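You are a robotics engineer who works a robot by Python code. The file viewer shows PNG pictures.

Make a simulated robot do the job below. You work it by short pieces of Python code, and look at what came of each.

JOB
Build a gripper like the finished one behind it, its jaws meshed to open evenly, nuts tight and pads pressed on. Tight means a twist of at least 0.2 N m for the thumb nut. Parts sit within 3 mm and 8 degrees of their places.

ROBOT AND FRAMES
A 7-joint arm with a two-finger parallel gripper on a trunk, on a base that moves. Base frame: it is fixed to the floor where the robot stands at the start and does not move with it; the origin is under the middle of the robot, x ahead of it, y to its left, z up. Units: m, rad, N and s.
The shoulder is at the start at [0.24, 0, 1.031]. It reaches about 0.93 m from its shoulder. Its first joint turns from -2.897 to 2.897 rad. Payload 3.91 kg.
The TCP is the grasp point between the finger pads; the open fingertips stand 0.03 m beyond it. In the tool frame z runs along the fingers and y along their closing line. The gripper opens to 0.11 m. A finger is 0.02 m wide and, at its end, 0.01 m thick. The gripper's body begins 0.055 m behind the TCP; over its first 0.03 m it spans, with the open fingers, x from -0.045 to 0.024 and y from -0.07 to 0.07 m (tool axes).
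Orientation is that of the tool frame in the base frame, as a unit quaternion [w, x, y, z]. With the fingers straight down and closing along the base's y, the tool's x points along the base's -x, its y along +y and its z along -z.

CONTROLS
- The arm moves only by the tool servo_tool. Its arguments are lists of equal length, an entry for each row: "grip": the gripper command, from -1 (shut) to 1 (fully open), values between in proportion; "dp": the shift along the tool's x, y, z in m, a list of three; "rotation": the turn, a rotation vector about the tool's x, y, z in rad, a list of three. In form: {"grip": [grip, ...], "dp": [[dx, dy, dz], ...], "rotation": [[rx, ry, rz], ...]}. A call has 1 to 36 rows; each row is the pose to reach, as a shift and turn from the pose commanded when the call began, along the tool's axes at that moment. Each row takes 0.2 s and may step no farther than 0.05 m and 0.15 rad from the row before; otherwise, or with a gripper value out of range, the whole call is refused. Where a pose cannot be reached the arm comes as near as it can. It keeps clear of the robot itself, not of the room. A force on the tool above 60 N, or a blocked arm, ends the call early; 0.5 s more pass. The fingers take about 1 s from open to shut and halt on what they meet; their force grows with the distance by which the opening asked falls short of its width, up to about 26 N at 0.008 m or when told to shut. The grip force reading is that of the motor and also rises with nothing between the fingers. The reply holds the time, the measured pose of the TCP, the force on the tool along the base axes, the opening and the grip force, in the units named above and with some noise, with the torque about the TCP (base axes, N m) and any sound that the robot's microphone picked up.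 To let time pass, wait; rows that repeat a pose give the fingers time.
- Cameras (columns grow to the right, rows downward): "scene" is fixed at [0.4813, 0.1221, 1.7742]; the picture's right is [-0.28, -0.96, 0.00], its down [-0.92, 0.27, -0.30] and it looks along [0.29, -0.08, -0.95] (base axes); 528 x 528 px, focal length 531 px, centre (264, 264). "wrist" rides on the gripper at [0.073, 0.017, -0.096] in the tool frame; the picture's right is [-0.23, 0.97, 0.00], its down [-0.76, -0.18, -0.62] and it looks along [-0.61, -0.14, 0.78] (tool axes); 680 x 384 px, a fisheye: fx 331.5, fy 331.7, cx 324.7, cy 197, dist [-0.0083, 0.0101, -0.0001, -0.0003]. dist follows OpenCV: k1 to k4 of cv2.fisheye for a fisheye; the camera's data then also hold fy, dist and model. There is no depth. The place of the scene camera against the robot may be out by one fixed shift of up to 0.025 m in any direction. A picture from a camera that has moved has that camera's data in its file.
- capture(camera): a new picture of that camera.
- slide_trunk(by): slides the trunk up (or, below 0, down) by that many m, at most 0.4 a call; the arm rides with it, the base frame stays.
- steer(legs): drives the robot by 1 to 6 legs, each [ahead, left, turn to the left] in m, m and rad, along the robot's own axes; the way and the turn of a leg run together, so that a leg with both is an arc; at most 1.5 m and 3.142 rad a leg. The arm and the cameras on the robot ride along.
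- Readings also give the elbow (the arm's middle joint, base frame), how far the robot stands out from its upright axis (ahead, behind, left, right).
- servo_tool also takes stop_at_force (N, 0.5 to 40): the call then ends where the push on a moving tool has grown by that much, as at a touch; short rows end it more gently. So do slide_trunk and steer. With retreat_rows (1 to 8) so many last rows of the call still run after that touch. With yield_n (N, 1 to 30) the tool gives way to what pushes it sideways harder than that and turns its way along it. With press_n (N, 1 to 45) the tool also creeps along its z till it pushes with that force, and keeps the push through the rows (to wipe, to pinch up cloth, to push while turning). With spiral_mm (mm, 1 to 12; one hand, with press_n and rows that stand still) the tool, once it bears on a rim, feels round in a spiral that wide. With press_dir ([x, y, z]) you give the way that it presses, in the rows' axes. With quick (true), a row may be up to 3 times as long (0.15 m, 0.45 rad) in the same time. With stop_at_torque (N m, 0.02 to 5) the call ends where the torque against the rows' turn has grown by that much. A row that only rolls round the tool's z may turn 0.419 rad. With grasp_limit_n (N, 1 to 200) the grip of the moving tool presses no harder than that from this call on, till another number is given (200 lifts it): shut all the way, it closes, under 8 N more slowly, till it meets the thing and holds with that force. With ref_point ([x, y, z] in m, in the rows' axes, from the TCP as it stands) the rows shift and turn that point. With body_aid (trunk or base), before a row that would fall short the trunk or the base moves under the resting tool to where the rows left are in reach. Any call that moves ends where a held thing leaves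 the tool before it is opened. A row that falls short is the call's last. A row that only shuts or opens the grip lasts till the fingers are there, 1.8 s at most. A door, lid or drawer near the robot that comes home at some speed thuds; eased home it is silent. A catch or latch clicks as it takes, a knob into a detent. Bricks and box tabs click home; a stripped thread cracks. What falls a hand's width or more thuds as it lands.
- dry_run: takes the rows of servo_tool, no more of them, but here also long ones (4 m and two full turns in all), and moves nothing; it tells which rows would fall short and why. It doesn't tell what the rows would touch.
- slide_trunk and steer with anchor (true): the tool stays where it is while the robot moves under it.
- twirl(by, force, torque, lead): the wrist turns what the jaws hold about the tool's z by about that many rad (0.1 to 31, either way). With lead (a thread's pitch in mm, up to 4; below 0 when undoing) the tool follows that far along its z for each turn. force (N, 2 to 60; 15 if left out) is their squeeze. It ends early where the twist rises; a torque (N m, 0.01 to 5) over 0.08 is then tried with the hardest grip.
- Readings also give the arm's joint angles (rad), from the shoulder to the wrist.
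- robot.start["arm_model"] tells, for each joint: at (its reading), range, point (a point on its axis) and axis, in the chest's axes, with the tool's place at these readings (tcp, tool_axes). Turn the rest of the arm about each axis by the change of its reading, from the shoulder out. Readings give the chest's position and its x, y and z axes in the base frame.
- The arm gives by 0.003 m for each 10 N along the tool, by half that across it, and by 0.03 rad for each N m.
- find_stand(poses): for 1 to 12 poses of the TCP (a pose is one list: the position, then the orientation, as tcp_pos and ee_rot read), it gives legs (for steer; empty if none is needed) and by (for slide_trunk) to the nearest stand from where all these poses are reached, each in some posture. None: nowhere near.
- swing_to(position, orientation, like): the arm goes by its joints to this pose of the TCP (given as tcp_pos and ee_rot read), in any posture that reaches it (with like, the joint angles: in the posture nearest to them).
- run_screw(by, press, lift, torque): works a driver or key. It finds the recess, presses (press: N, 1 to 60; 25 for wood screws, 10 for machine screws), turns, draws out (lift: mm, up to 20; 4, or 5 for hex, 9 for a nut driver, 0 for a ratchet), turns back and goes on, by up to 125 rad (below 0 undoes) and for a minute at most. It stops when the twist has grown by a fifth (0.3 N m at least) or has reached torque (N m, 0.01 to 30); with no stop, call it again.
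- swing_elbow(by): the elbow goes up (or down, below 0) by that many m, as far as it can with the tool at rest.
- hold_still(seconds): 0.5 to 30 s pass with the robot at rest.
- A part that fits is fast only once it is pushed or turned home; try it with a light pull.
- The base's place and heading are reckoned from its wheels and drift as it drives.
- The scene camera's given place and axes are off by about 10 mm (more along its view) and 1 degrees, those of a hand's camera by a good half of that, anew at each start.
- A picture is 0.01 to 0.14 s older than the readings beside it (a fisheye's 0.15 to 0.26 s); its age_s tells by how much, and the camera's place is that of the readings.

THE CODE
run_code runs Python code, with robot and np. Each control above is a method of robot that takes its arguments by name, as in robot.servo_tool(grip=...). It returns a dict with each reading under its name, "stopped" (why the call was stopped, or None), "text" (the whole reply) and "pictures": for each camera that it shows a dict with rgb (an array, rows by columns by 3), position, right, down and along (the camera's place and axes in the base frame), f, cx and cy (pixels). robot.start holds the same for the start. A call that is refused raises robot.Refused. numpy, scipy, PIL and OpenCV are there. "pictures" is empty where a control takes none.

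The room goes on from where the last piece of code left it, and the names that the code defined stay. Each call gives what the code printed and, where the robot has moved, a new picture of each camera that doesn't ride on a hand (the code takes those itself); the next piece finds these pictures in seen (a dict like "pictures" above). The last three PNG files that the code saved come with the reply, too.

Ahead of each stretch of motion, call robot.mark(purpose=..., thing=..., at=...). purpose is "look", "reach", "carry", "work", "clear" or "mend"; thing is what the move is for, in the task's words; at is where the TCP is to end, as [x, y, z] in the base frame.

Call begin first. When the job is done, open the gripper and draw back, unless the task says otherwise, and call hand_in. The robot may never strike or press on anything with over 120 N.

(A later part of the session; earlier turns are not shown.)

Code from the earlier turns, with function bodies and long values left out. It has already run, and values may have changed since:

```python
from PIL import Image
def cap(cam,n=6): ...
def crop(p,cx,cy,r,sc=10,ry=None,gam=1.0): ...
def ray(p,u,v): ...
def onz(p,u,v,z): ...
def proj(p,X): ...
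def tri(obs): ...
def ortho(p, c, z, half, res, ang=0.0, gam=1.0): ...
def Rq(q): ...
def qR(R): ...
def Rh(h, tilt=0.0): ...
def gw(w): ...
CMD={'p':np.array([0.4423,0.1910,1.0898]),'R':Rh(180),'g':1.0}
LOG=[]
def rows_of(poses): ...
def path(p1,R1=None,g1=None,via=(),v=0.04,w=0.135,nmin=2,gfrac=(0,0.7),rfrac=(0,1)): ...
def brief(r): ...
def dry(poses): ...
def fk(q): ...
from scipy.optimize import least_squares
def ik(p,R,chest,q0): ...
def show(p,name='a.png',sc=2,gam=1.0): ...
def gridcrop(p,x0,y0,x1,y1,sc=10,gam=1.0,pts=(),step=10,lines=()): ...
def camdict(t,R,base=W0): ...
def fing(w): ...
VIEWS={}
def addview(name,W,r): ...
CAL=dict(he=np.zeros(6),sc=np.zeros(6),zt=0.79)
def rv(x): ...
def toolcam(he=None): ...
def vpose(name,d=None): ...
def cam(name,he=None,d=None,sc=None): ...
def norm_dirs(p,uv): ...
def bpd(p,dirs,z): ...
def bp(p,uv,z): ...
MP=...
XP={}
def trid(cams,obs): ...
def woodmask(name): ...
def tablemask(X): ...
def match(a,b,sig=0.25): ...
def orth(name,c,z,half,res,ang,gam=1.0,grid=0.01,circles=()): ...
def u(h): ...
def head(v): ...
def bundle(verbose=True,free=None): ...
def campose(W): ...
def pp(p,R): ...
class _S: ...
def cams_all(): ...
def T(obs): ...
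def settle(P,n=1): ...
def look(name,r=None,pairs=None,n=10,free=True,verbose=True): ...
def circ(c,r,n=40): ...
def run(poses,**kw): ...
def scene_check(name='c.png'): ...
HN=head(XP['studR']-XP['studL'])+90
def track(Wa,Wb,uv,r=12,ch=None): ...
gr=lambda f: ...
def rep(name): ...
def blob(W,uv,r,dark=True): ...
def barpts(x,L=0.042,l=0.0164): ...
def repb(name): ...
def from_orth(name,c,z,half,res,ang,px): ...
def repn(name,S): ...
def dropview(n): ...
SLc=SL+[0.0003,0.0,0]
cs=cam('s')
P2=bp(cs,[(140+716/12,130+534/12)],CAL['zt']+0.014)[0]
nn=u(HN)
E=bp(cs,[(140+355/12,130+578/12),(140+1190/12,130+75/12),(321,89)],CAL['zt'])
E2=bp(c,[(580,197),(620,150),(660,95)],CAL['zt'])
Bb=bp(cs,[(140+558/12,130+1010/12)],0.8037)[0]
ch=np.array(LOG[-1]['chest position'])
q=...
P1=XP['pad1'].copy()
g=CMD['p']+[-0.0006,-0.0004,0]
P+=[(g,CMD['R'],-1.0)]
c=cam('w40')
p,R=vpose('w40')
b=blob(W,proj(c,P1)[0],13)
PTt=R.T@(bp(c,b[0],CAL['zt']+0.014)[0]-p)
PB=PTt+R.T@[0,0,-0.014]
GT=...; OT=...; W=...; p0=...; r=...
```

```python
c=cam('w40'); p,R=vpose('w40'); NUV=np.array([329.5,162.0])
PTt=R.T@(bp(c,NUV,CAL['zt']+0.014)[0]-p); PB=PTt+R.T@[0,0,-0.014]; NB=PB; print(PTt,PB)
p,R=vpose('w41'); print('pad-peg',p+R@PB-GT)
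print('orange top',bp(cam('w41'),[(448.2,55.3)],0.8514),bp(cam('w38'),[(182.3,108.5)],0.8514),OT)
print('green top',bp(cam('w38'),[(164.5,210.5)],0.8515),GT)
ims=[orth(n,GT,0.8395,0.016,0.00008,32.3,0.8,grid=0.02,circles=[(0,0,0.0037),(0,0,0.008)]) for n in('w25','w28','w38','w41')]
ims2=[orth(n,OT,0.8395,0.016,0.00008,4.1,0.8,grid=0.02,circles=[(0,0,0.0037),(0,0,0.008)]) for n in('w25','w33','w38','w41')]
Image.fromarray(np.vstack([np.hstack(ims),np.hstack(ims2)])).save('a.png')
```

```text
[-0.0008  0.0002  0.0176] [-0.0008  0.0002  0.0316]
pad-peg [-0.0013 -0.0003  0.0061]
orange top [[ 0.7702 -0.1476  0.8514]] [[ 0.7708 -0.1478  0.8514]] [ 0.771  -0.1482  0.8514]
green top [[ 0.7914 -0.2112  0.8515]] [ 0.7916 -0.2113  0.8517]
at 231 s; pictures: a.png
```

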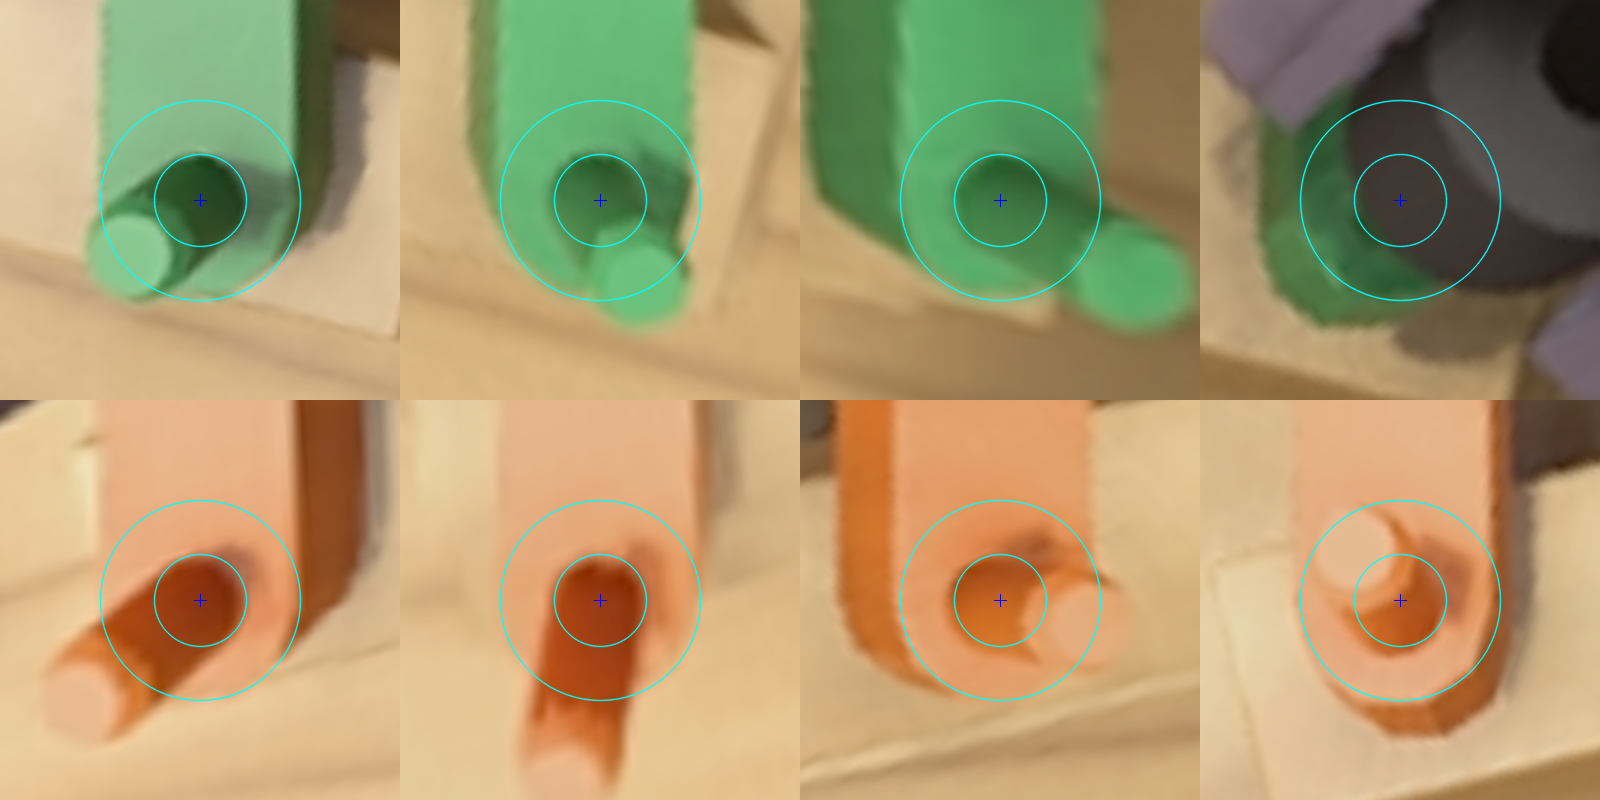

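```python
GT=GT+[-0.0004,0.0002,0]
d=np.array([0.0008,0.0004,0]); p0=CMD['p'].copy()
P=[(p0+d*a-[0,0,dz],CMD['R'],-1.0) for a,dz in [(0.7,0.001),(1,0.0025),(1,0.0038)]+[(1,0.0038+0.001*i) for i in range(1,13)]]
r=run(P,stop_at_force=5)
W=look('w42',pairs=['s','w22','w41'],verbose=False); repn('w42',GT)
```

```text
t 234.6 tcp [0.7905, -0.2114, 0.8741] head 169.79 z [-0.0018  0.0022 -1.    ] F [0.0, 0.0, 0.1] M [0.03, -0.02, 0.03] w 0.0207 gf 26.2 
 q [1.319, 1.686, -1.543, 1.77, -1.449, 1.574, -2.512] elbow [0.4496, -0.3374, 1.0719] chest [0.2278, -0.0008, 1.0303] stopped None
 >> joints allow a turn about the tool's z of: [5.585, -0.349]
 cmd [ 0.7901 -0.2109  0.8726] h 170.00 z [ 0. -0.]
matches [33, 61, 283] pose [ 0.7897 -0.2107  0.8747] h 169.77 z [0.0018 0.0024]
nut-stud [-0.0006  0.0006 -0.0086] nut px shift [0.8883 3.3386]
at 235 s; pictures: scene, a.png
```

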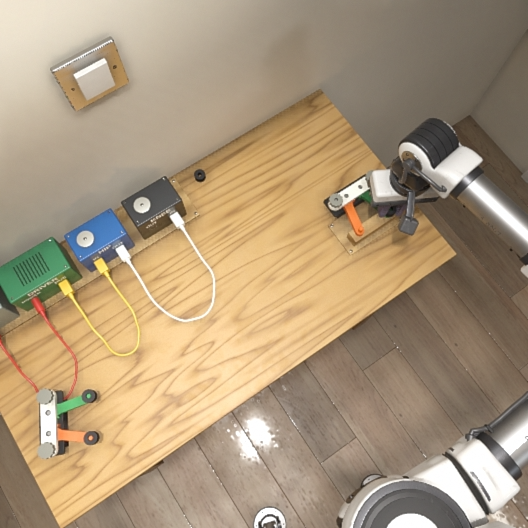

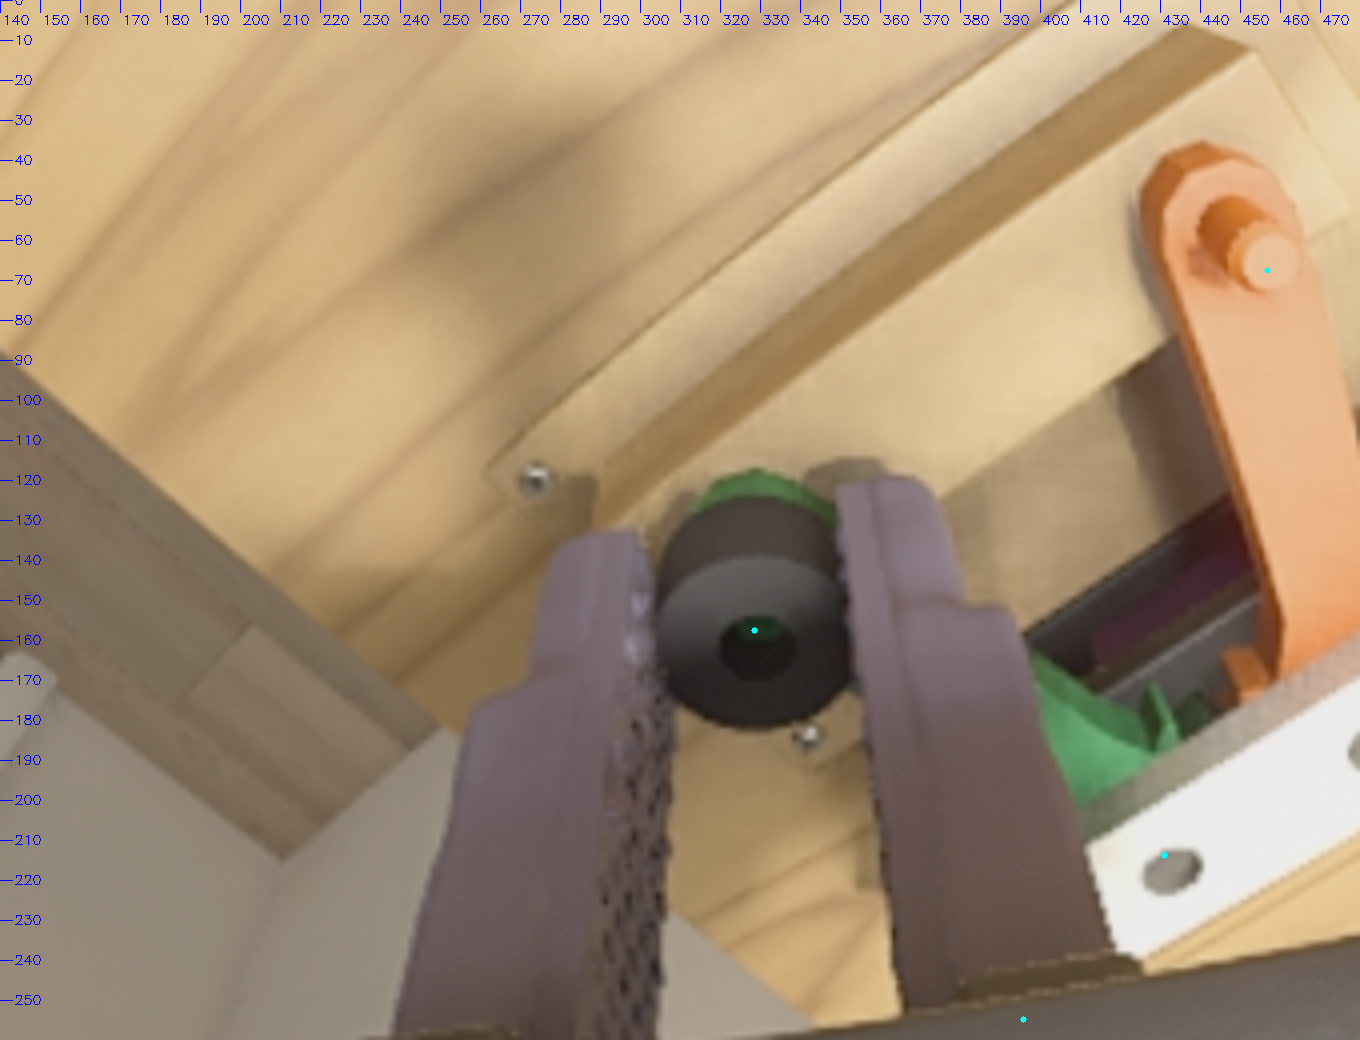

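```python
robot.mark(purpose='work',thing='pad',at=[GT[0],GT[1],0.871])
sv=dict(CMD)
r=run([(CMD['p'].copy(),CMD['R'],-1.0)]*7,press_n=22)
print(r['text'])
W=look('w43',pairs=['s','w22','w41'],verbose=False); repn('w43',GT)
p,R=vpose('w43'); print('pad bottom',(p+R@PB)[2],track(VIEWS['w42']['W'],W,(329,178),9),track(VIEWS['w42']['W'],W,(329,142),9))
```

```text
t 236.1 tcp [0.7905, -0.2126, 0.8714] head 169.79 z [ 0.0083  0.0033 -1.    ] F [-0.5, 1.2, 21.0] M [0.02, -0.02, -0.01] w 0.0207 gf 25.9 
 q [1.319, 1.681, -1.55, 1.772, -1.459, 1.564, -2.513] elbow [0.4503, -0.3387, 1.0707] chest [0.2265, 0.0006, 1.0305] stopped None
 >> mean force: [-0.09, 0.56, 16.22]
 >> joints allow a turn about the tool's z of: [5.585, -0.349]
 >> heard: snap
 cmd [ 0.7905 -0.2126  0.8714] h 169.79 z [0.0083 0.0033]
time_s: 236.1
tcp_pos: [0.7905, -0.2126, 0.8714]
ee_rot: [0.004, 0.089, 0.996, 0.002]
contact_force: [-0.5, 1.2, 21.0]
mean force: [-0.09, 0.56, 16.22]
moment: [0.02, -0.02, -0.01]
gripper_width: 0.0207
grip_force: 25.9
joint angles: [1.319, 1.681, -1.55, 1.772, -1.459, 1.564, -2.513]
elbow: [0.4503, -0.3387, 1.0707]
joints allow a turn about the tool's z of: [5.585, -0.349]
trunk travel left (down, up): [-0.545, 0.137]
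robot x, y, heading: [0.0865, -0.0013, -0.002]
stands out: [0.75, 0.34, 0.34, 0.404]
chest position: [0.2265, 0.0006, 1.0305]
chest axes: [[1.0, -0.0003, 0.0017], [0.0003, 1.0, -0.0006], [-0.0017, 0.0006, 1.0]]
heard: snap
matches [29, 45, 255] pose [ 0.7899 -0.2108  0.8703] h 169.81 z [0.0077 0.0017]
nut-stud [-0.0002  0.0004 -0.013 ] nut px shift [1.1569 3.1714]
pad bottom 0.8387376104067333 (array([ 2.3137, -0.1372]), np.float32(0.9805355)) (array([-0.3972, -0.084 ]), np.float32(0.9966221))
at 236 s; pictures: scene, a.png
```

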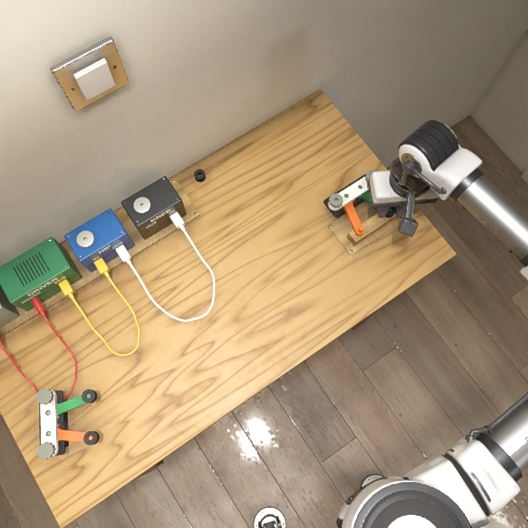

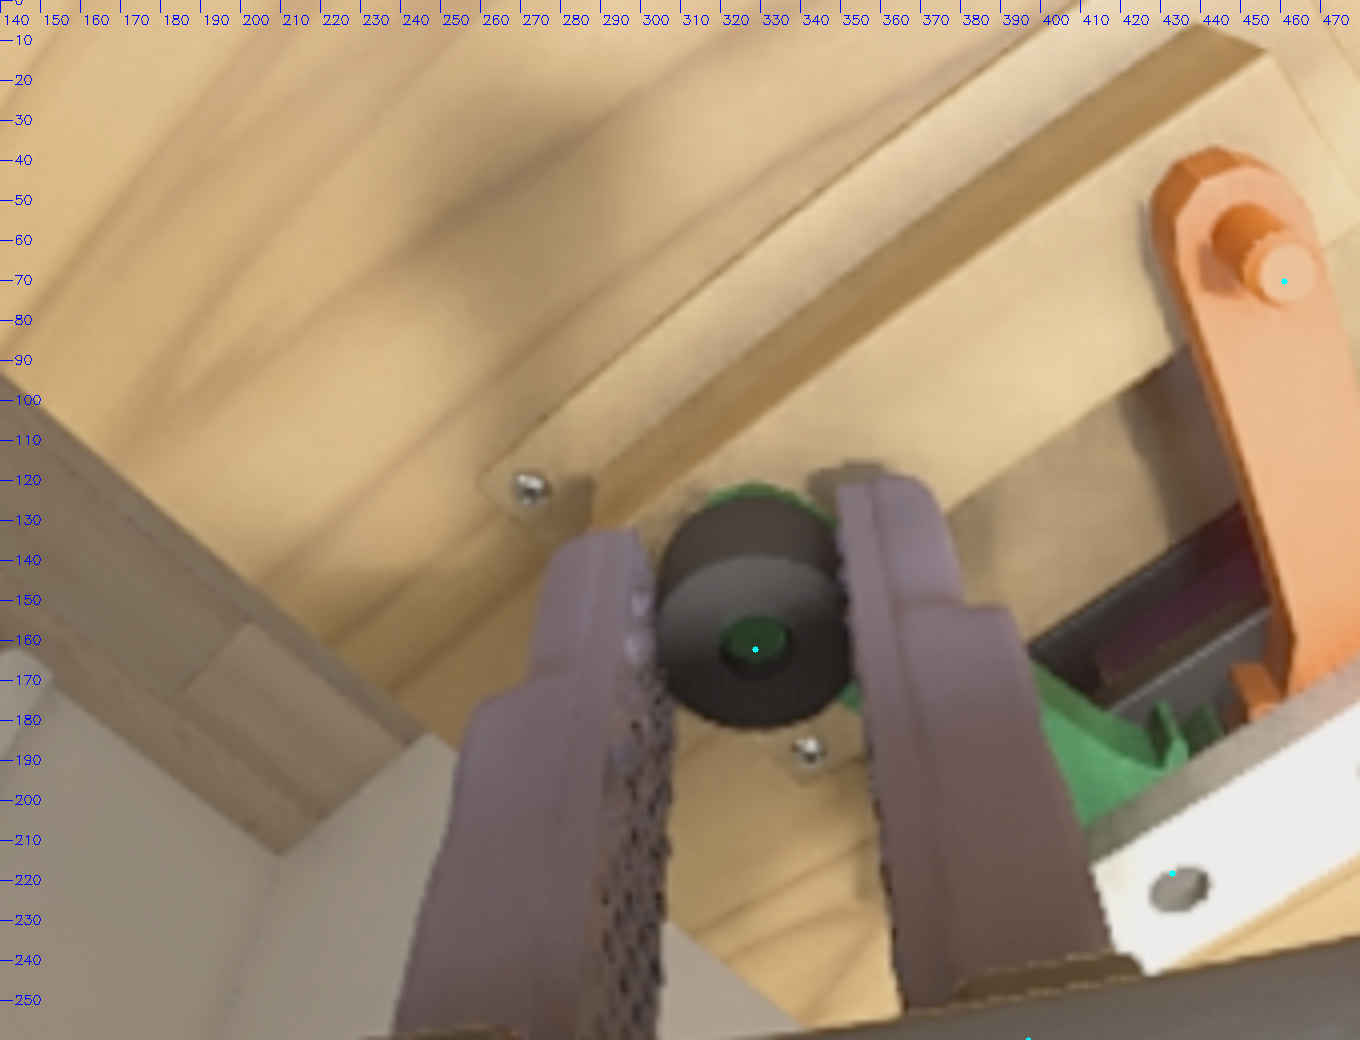

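```python
CMD['R']=sv['R']; CMD['p']=np.array([sv['p'][0],sv['p'][1],0.8645])
p0=CMD['p'].copy()
r=run([(p0+[0,0,dz],CMD['R'],-1.0) for dz in [0.0015,0.0035,0.005]])
```

```text
t 236.8 tcp [0.7907, -0.2126, 0.8715] head 169.79 z [ 0.0043  0.0036 -1.    ] F [-0.4, 1.6, 12.9] M [0.02, -0.02, 0.02] w 0.0207 gf 25.8 
 q [1.319, 1.682, -1.548, 1.77, -1.456, 1.566, -2.513] elbow [0.4509, -0.3384, 1.0709] chest [0.2269, 0.0004, 1.0302] stopped None
 >> joints allow a turn about the tool's z of: [5.585, -0.349]
 cmd [ 0.7901 -0.2109  0.8695] h 170.00 z [ 0. -0.]
at 237 s; pictures: scene
```

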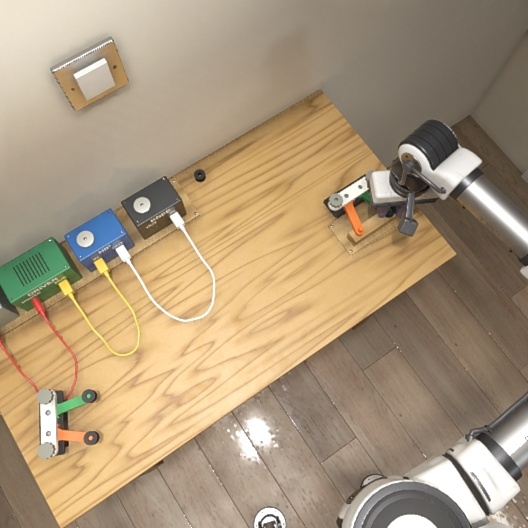

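```python
def up(dz,n=3):
    p0=CMD['p'].copy(); return run([(p0+[0,0,dz*(i+1)/n],CMD['R'],CMD['g']) for i in range(n)])
z0=0.8715
r=up(0.0055)
for i in range(4):
    Fz=r['contact_force'][2]
    if Fz<-2.3 or r['tcp_pos'][2]>z0+0.004: break
    r=up(min(0.003,max(0.001,(Fz+3)*0.0004)),2)
W=cap('wrist'); gridcrop(W,250,90,410,210,8,0.6).save('a.png')
```

```text
t 237.6 tcp [0.7907, -0.2125, 0.8717] head 169.79 z [ 0.0004  0.004  -1.    ] F [0.0, -0.6, 2.5] M [-0.01, 0.01, 0.03] w 0.0207 gf 26.1 
 q [1.318, 1.684, -1.548, 1.77, -1.452, 1.569, -2.512] elbow [0.4505, -0.3373, 1.0715] chest [0.2281, 0.0006, 1.03] stopped None
 >> joints allow a turn about the tool's z of: [5.585, -0.349]
 cmd [ 0.7901 -0.2109  0.875 ] h 170.00 z [ 0. -0.]
t 238.2 tcp [0.7907, -0.2113, 0.8726] head 169.90 z [-0.0015  0.0062 -1.    ] F [1.8, 1.8, -1.8] M [0.02, -0.02, 0.03] w 0.0207 gf 26.2 
 q [1.319, 1.684, -1.546, 1.768, -1.45, 1.571, -2.513] elbow [0.4505, -0.3373, 1.0715] chest [0.2284, 0.0006, 1.0301] stopped None
 >> joints allow a turn about the tool's z of: [5.585, -0.349]
 cmd [ 0.7901 -0.2109  0.8772] h 170.00 z [ 0. -0.]
t 238.6 tcp [0.7905, -0.2109, 0.8729] head 169.67 z [-0.004   0.0004 -1.    ] F [3.3, 1.8, -3.7] M [-0.06, 0.04, -0.03] w 0.0207 gf 26.6 
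 q [1.318, 1.688, -1.546, 1.77, -1.45, 1.573, -2.51] elbow [0.4512, -0.3366, 1.0726] chest [0.2276, -0.0, 1.0299] stopped None
 >> joints allow a turn about the tool's z of: [5.585, -0.349]
 cmd [ 0.7901 -0.2109  0.8782] h 170.00 z [ 0. -0.]
at 239 s; pictures: scene, a.png
```

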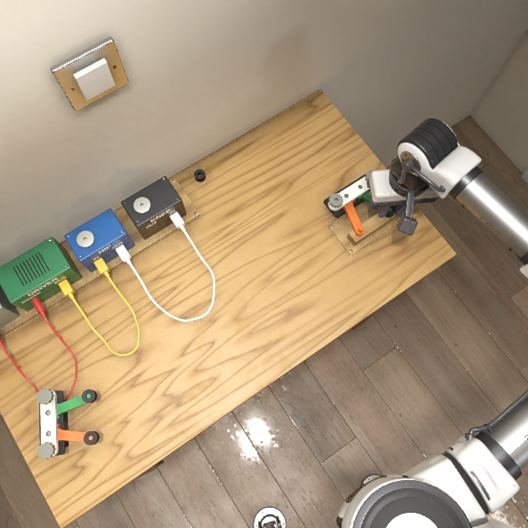

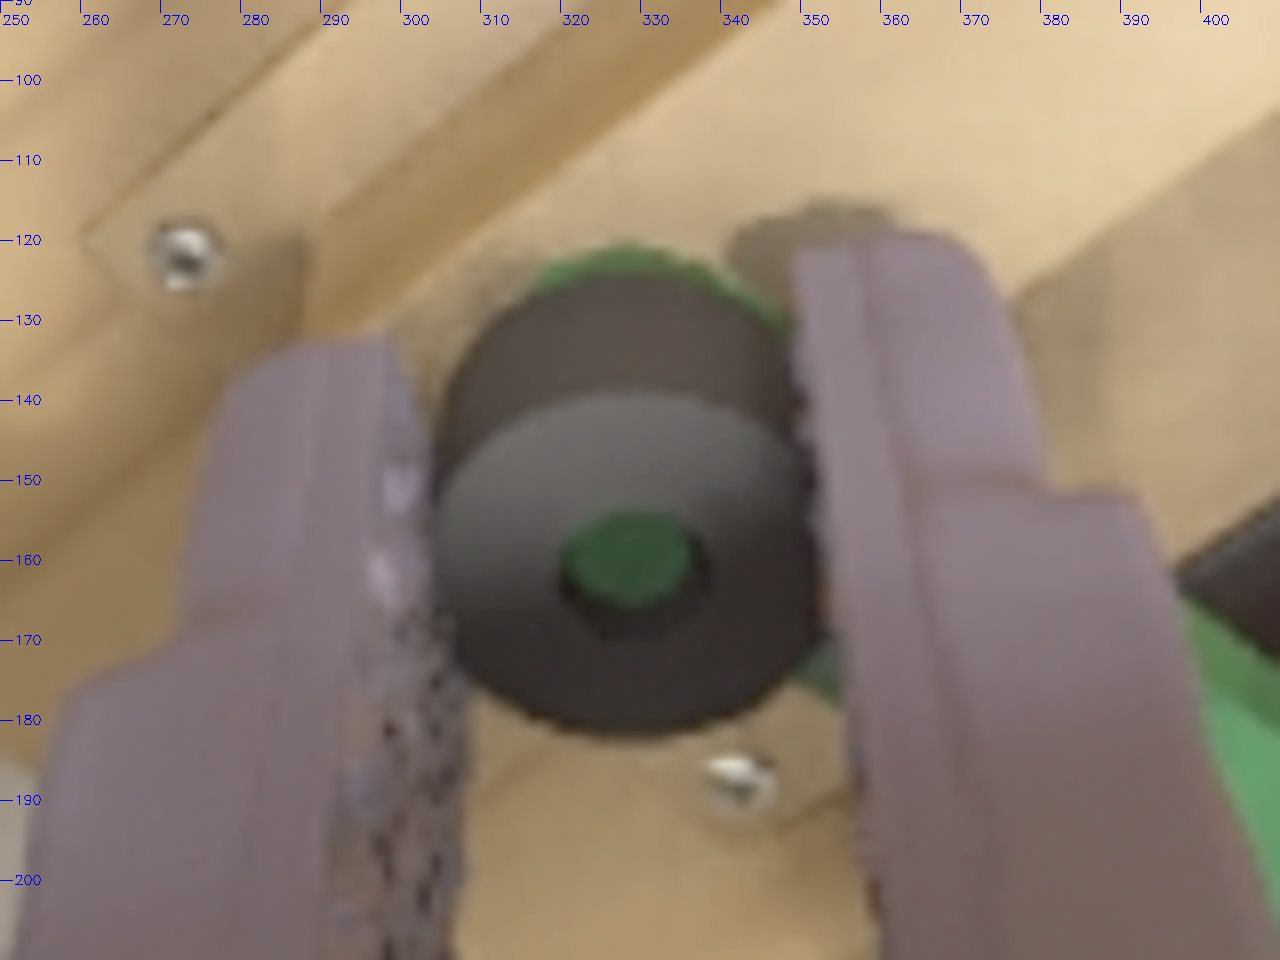

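```python
robot.mark(purpose='clear',thing='pad',at=[0.7905,-0.211,0.91])
r=run([(CMD['p'].copy(),CMD['R'],gw(0.036))])
W=cap('wrist',3); pc,Rc=campose(W); print(pp(pc,Rc))
CMD['p']=(np.array(r['tcp_pos'])+pc)/2; print(CMD['p'])
R2=Rh(HN+180,-18); G2=np.array([P2[0],P2[1],CAL['zt']+0.011])-R2@[0,0,0.024]; print(G2)
robot.mark(purpose='reach',thing='second pad',at=G2.tolist())
p0=CMD['p'].copy(); e=G2-0.032*R2[:,2]
P=settle(path(e,R2,gw(0.036),via=[p0+[0,0.001,0.024],p0+[0.012,0.03,0.048],e+[-0.02,-0.035,0.045]],v=0.04,rfrac=(0.17,0.85)),2)
dry(P); r=run(P)
W=look('w44',pairs=['s','w2','w36'],verbose=False)
c=cam('w44'); p,R=vpose('w44'); print(R.T@(P2-p))
gridcrop(W,250,70,410,200,8,0.6,proj(c,[P2])).save('a.png'); show(W,'b.png',gam=0.8)
```

```text
t 239.8 tcp [0.7897, -0.2109, 0.8724] head 169.79 z [-0.002   0.0002 -1.    ] F [-0.1, -0.2, 0.0] M [-0.03, 0.01, -0.03] w 0.0353 gf 0.0 
 q [1.318, 1.688, -1.546, 1.768, -1.449, 1.573, -2.512] elbow [0.4512, -0.3366, 1.0726] chest [0.2271, -0.0, 1.0301] stopped None
 >> mean force: [0.36, 0.14, -0.37]
 >> joints allow a turn about the tool's z of: [5.585, -0.349]
 cmd [ 0.7901 -0.2109  0.8782] h 170.00 z [ 0. -0.]
[ 0.7915 -0.2112  0.8728] h 169.91 z [-0.0014  0.0037]
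[ 0.7906 -0.211   0.8726]
[0.9666 0.1045 0.8333]
17 rows; every row is in reach
t 243.3 tcp [0.9559, 0.1002, 0.8645] head -161.67 z [ 0.2914  0.093  -0.9521] F [-0.3, 1.4, 0.3] M [-0.01, 0.02, -0.01] w 0.0353 gf 0.0 
 q [0.609, 1.655, -1.583, 1.499, -1.662, 1.304, -2.548] elbow [0.642, -0.1781, 1.0619] chest [0.2276, 0.0001, 1.0294] stopped None
 >> mean force: [-0.01, -0.14, -0.13]
 >> joints allow a turn about the tool's z of: [5.585, -0.349]
 cmd [0.9572 0.1014 0.8637] h -161.90 z [0.2937 0.096 ]
matches [25, 133, 186] pose [0.9561 0.1    0.8648] h -161.68 z [0.2907 0.0939]
[-0.0022  0.0011  0.0547]
at 243 s; pictures: scene, a.png, b.png
```

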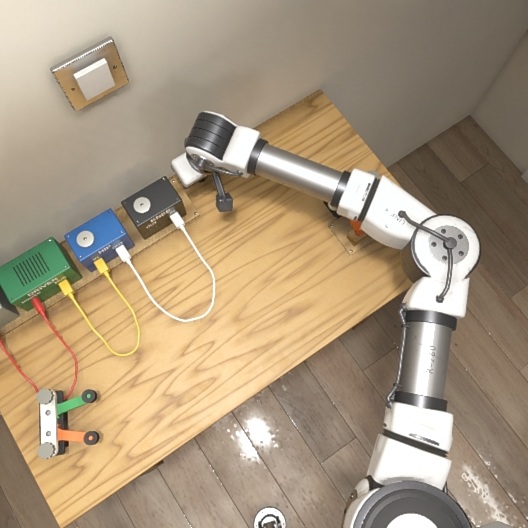

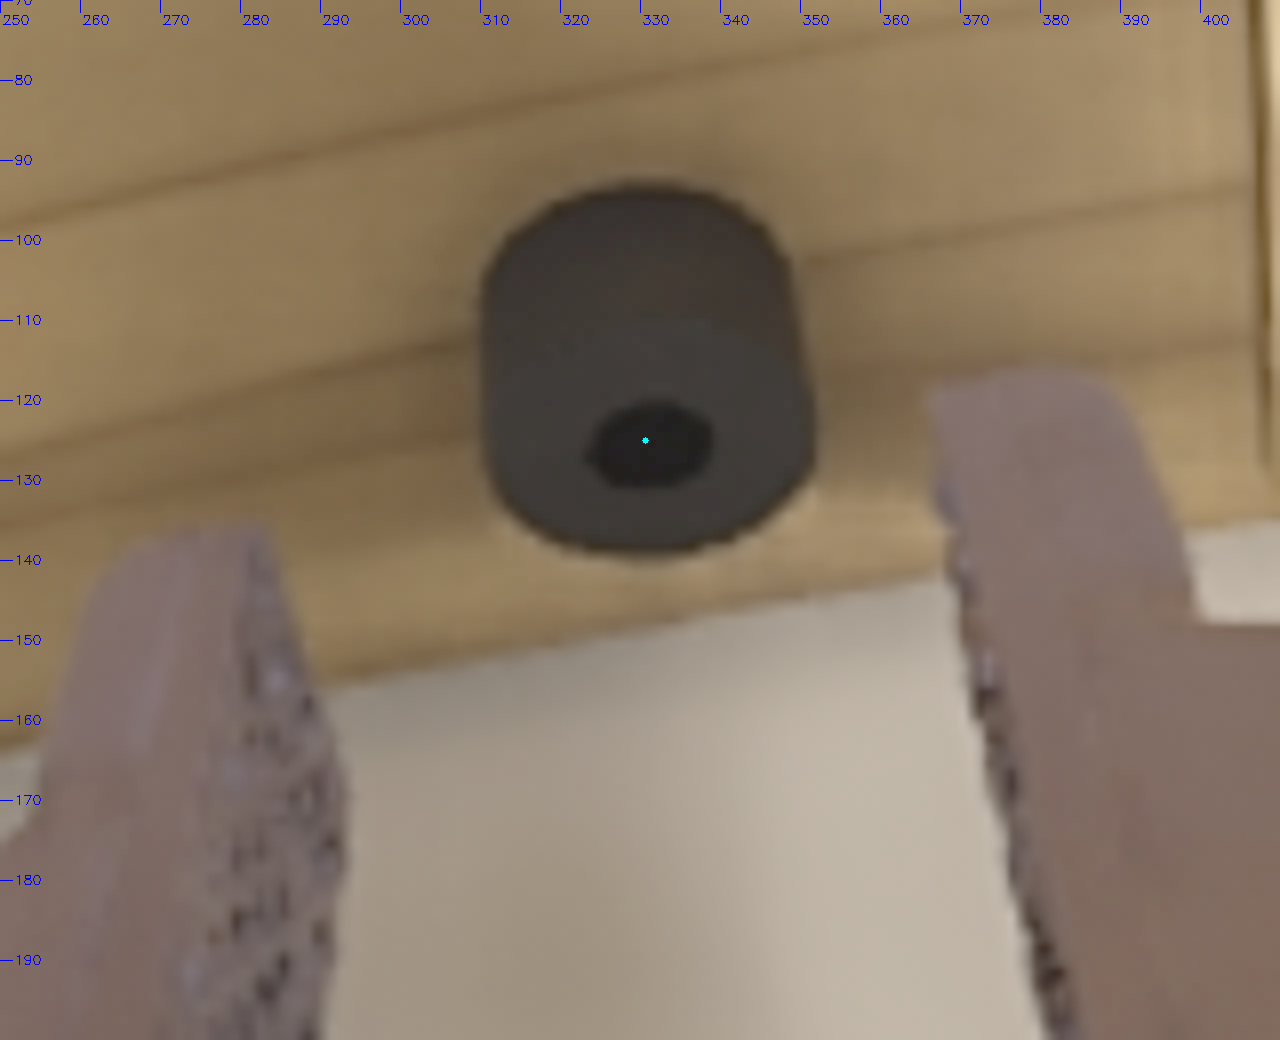

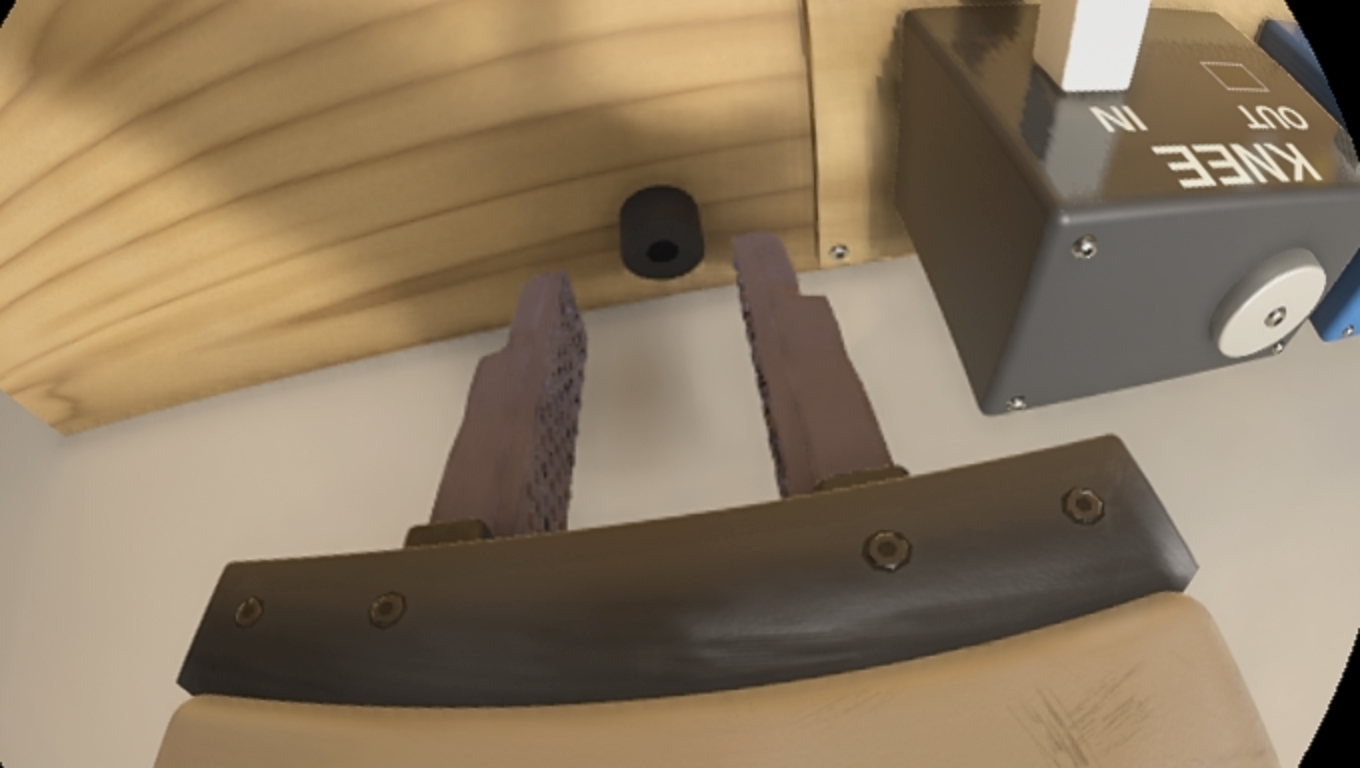

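```python
X,res=T({'w44':(508.5,201.5),'s':(163.5,178.6)}); print('box top',X,res)
c=cam('w44'); p,R=vpose('w44'); P2=bp(c,[(331.3,125.6)],CAL['zt']+0.014)[0]; print(P2)
G2=np.array([P2[0],P2[1],CAL['zt']+0.011])-R2@[0,0,0.024]
low=(G2+R2@[0.024,0,-0.055])[2]; print('body low edge',low)
if low-X[2]>0.004:
    g=G2+0.6*(CMD['p']-p)
    r=run(path(g,g1=gw(0.034),v=0.005,nmin=3),stop_at_force=5)
    if not r['stopped']: r=run([(CMD['p'],CMD['R'],-1.0)])
    W=look('w45',pairs=['s','w2','w44'],verbose=False)
    c=cam('w45'); gridcrop(W,250,90,410,210,8,0.5,proj(c,[P2])).save('a.png')
```

```text
box top [0.9498 0.1735 0.8758] [0.62 0.67]
[0.9741 0.1072 0.8135]
body low edge 0.8781859331991465
at 243 s; pictures: none, as the robot has not moved
```

```python
c=cam('w44'); p,R=vpose('w44'); tt=u(HN+90)
print('box face',(bp(c,[(452,8),(448,100)],0.8037)-P2)@tt,(bp(c,[(528,108),(492,206)],0.875)-P2)@tt)
best=None
for sgn in (1,-1):
    Rl=rv(np.radians(3*sgn)*nn)@Rh(HN+180,-17)
    if (Rl@[0,1,0])[2]>0: R2=Rl
G2=np.array([P2[0],P2[1],CAL['zt']+0.012])-R2@[0,0,0.024]-0.001*tt
for x,y,z in [(0.024,0.07,-0.055),(-0.045,0.07,-0.055),(-0.045,-0.07,-0.055),(0.01,-0.028,0.03),(0.01,0.017,0.03)]:
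    Q=G2+R2@[x,y,z]; print((x,y,z),'z %.4f side %.4f wall gap %.4f'%(Q[2],(Q-P2)@tt,0.9923-Q@nn))
g=G2+0.6*(CMD['p']-p)
r=run(path(g,R2,gw(0.034),v=0.005,nmin=3,rfrac=(0,0.7)),stop_at_force=5)
if not r['stopped']: r=run([(CMD['p'],CMD['R'],-1.0)])
W=look('w45',pairs=['s','w2','w44'],verbose=False,n=20)
c=cam('w45'); gridcrop(W,280,105,380,195,12,0.5,proj(c,[P2])).save('a.png')
```

```text
box face [0.0653 0.0659] [0.0634 0.0637]
(0.024, 0.07, -0.055) z 0.8836 side 0.0653 wall gap 0.0791
(-0.045, 0.07, -0.055) z 0.9037 side 0.0643 wall gap 0.0131
(-0.045, -0.07, -0.055) z 0.8964 side -0.0755 wall gap 0.0131
(0.01, -0.028, 0.03) z 0.8014 side -0.0285 wall gap 0.0408
(0.01, 0.017, 0.03) z 0.8037 side 0.0164 wall gap 0.0408
t 245.5 tcp [0.9672, 0.1037, 0.8344] head -162.60 z [ 0.2674  0.1319 -0.9545] F [0.4, -0.2, -1.1] M [0.01, -0.01, 0.05] w 0.0353 gf 0.0 
 q [0.583, 1.599, -1.602, 1.426, -1.655, 1.265, -2.592] elbow [0.6466, -0.1718, 1.0405] chest [0.2277, 0.0002, 1.0294] stopped None
 >> joints allow a turn about the tool's z of: [6.109, -0.349]
 cmd [0.9688 0.1038 0.8337] h -162.82 z [0.2624 0.1384]
t 246.3 tcp [0.9671, 0.1038, 0.8345] head -162.78 z [ 0.2625  0.1389 -0.9549] F [0.3, 0.5, 1.0] M [-0.01, 0.0, 0.01] w 0.0206 gf 25.7 
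 q [0.585, 1.595, -1.599, 1.424, -1.649, 1.264, -2.595] elbow [0.6466, -0.167, 1.0359] chest [0.2276, 0.0002, 1.0294] stopped None
 >> mean force: [-0.09, 0.1, 0.19]
 >> joints allow a turn about the tool's z of: [6.109, -0.349]
 cmd [0.9688 0.1038 0.8337] h -162.82 z [0.2624 0.1384]
matches [13, 77, 287] pose [0.9677 0.1031 0.8349] h -162.70 z [0.2618 0.1395]
at 246 s; pictures: scene, a.png
```

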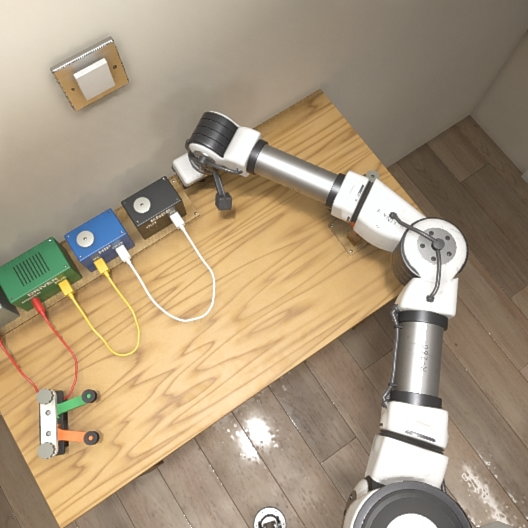

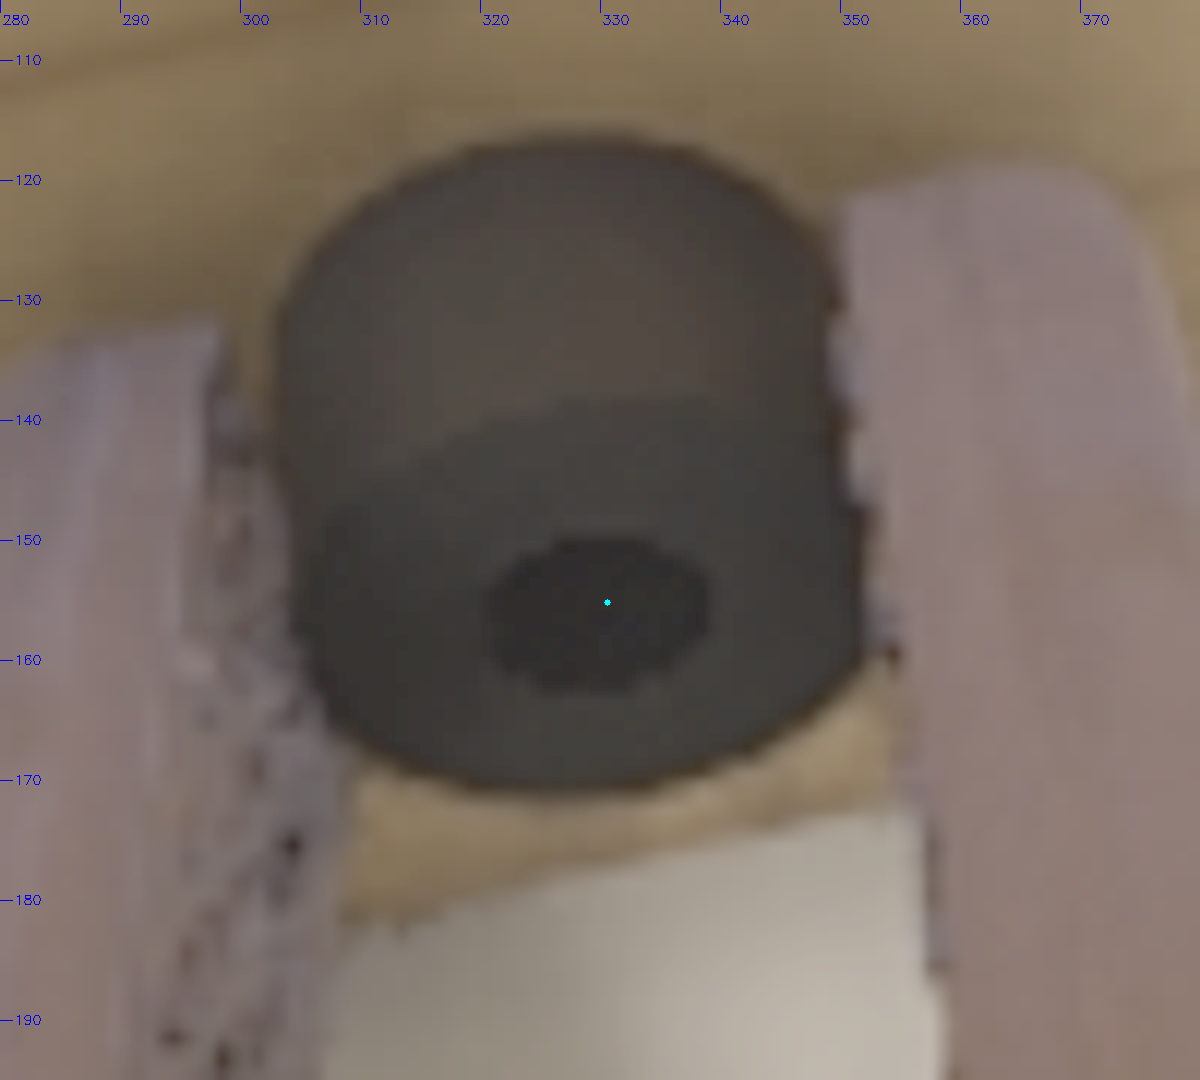

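```python
tc=toolcam()
def cyl_fit(name,bot,top,hole,pitch0,lift,rad=0.011):
    p,R=vpose(name)
    def geo(x):
        ax=rv([0,x[3],0])[:,2]; return x[:3],ax
    def f(x):
        t,ax=geo(x); b=t+0.014*ax; out=list(proj(tc,t)[0]-hole)
        for pts_,cen in((bot,b),(top,t)):
            D=norm_dirs(tc,pts_)@np.stack([tc['right'],tc['down'],tc['along']]); o=tc['position']
            X=o+D*(((cen-o)@ax)/(D@ax))[:,None]; out+=list((np.linalg.norm(X-cen,axis=1)-rad)/0.0005)
        out.append(((p+R@b)[2]-CAL['zt']-lift)/0.0003); return np.array(out)
    s=least_squares(f,[0,0,0.02,np.radians(pitch0)],x_scale=[1e-3]*3+[.01]); t,ax=geo(s.x); print(t,np.degrees(s.x[3]),s.fun.round(2)); return t,t+0.014*ax,np.degrees(s.x[3])
cyl_fit('w40',[(305.5,140),(311,130.5),(319,125.5),(328.5,123.8),(338,125.8),(346,131.5)],[(309,175.5),(318,181.2),(329,183),(340,180.8),(348.5,174)],(329.5,162),0,0)
PTt,PB,pit=cyl_fit('w45',[(303,131),(310,121.5),(320,117.2),(328,116.2),(338,117.5),(345,122)],[(309,167.3),(318,170.8),(327,171.6),(338,169.8),(347,164.7)],(329.7,156.3),17,0.0005)
NB=PB; NUV=np.array([329.7,156.3])
OT=(bp(cam('w43'),[(461.7,68.3)],0.8514)[0]+bp(cam('w38'),[(182.3,108.5)],0.8514)[0])/2; print(OT)
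p,R=vpose('w45'); off=0.6*(p-CMD['p'])
Rp=Rh(184,-17); e=OT+[0,0,0.006]-Rp@PB-off
robot.mark(purpose='carry',thing='second pad',at=(e-[0,0,0.018]).tolist())
p0=CMD['p'].copy()
P=settle(path(e,Rp,via=[p0-0.03*R2[:,2],p0+[-0.05,-0.045,0.075],e+[0.018,0.024,0.018]],v=0.04,rfrac=(0.2,0.9)),2)
dry(P); r=run(P)
W=look('w46',pairs=['s','w22','w36','w41'],verbose=False,n=20); repn('w46',OT)
gridcrop(W,280,95,380,195,12,0.5).save('b.png')
```

```text
[-0.0006 -0.0001  0.0177] -1.9619988298488982 [-0.82 -0.37 -0.37  0.02  0.11  0.09 -0.19 -0.7  -0.08 -0.06 -0.18 -0.14 -0.89 -0.15]
[-0.0014 -0.0001  0.0225] 21.017342998033627 [-0.78  0.71 -0.43 -0.16 -0.15 -0.13  0.03 -0.71  0.23  0.06  0.05 -0.03 -0.95 -0.22]
[ 0.7705 -0.1478  0.8514]
15 rows; every row is in reach
t 249.4 tcp [0.7637, -0.1475, 0.892] head -175.98 z [ 0.29    0.0241 -0.9567] F [1.0, 1.5, 0.3] M [-0.03, 0.0, 0.02] w 0.0206 gf 25.8 
 q [1.457, 1.679, -1.466, 2.133, -1.593, 1.358, -2.515] elbow [0.4032, -0.352, 1.0733] chest [0.2273, 0.0002, 1.0293] stopped None
 >> mean force: [0.02, -0.07, -0.15]
 >> joints allow a turn about the tool's z of: [5.585, -0.349]
 cmd [ 0.7643 -0.1478  0.8918] h -176.00 z [0.2917 0.0204]
matches [37, 32, 89, 228] pose [ 0.7636 -0.1459  0.8927] h -176.06 z [0.2917 0.0213]
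nut-stud [-0.      0.0023  0.0062] nut px shift [-1.3854 -3.4209]
at 249 s; pictures: scene, a.png, b.png
```

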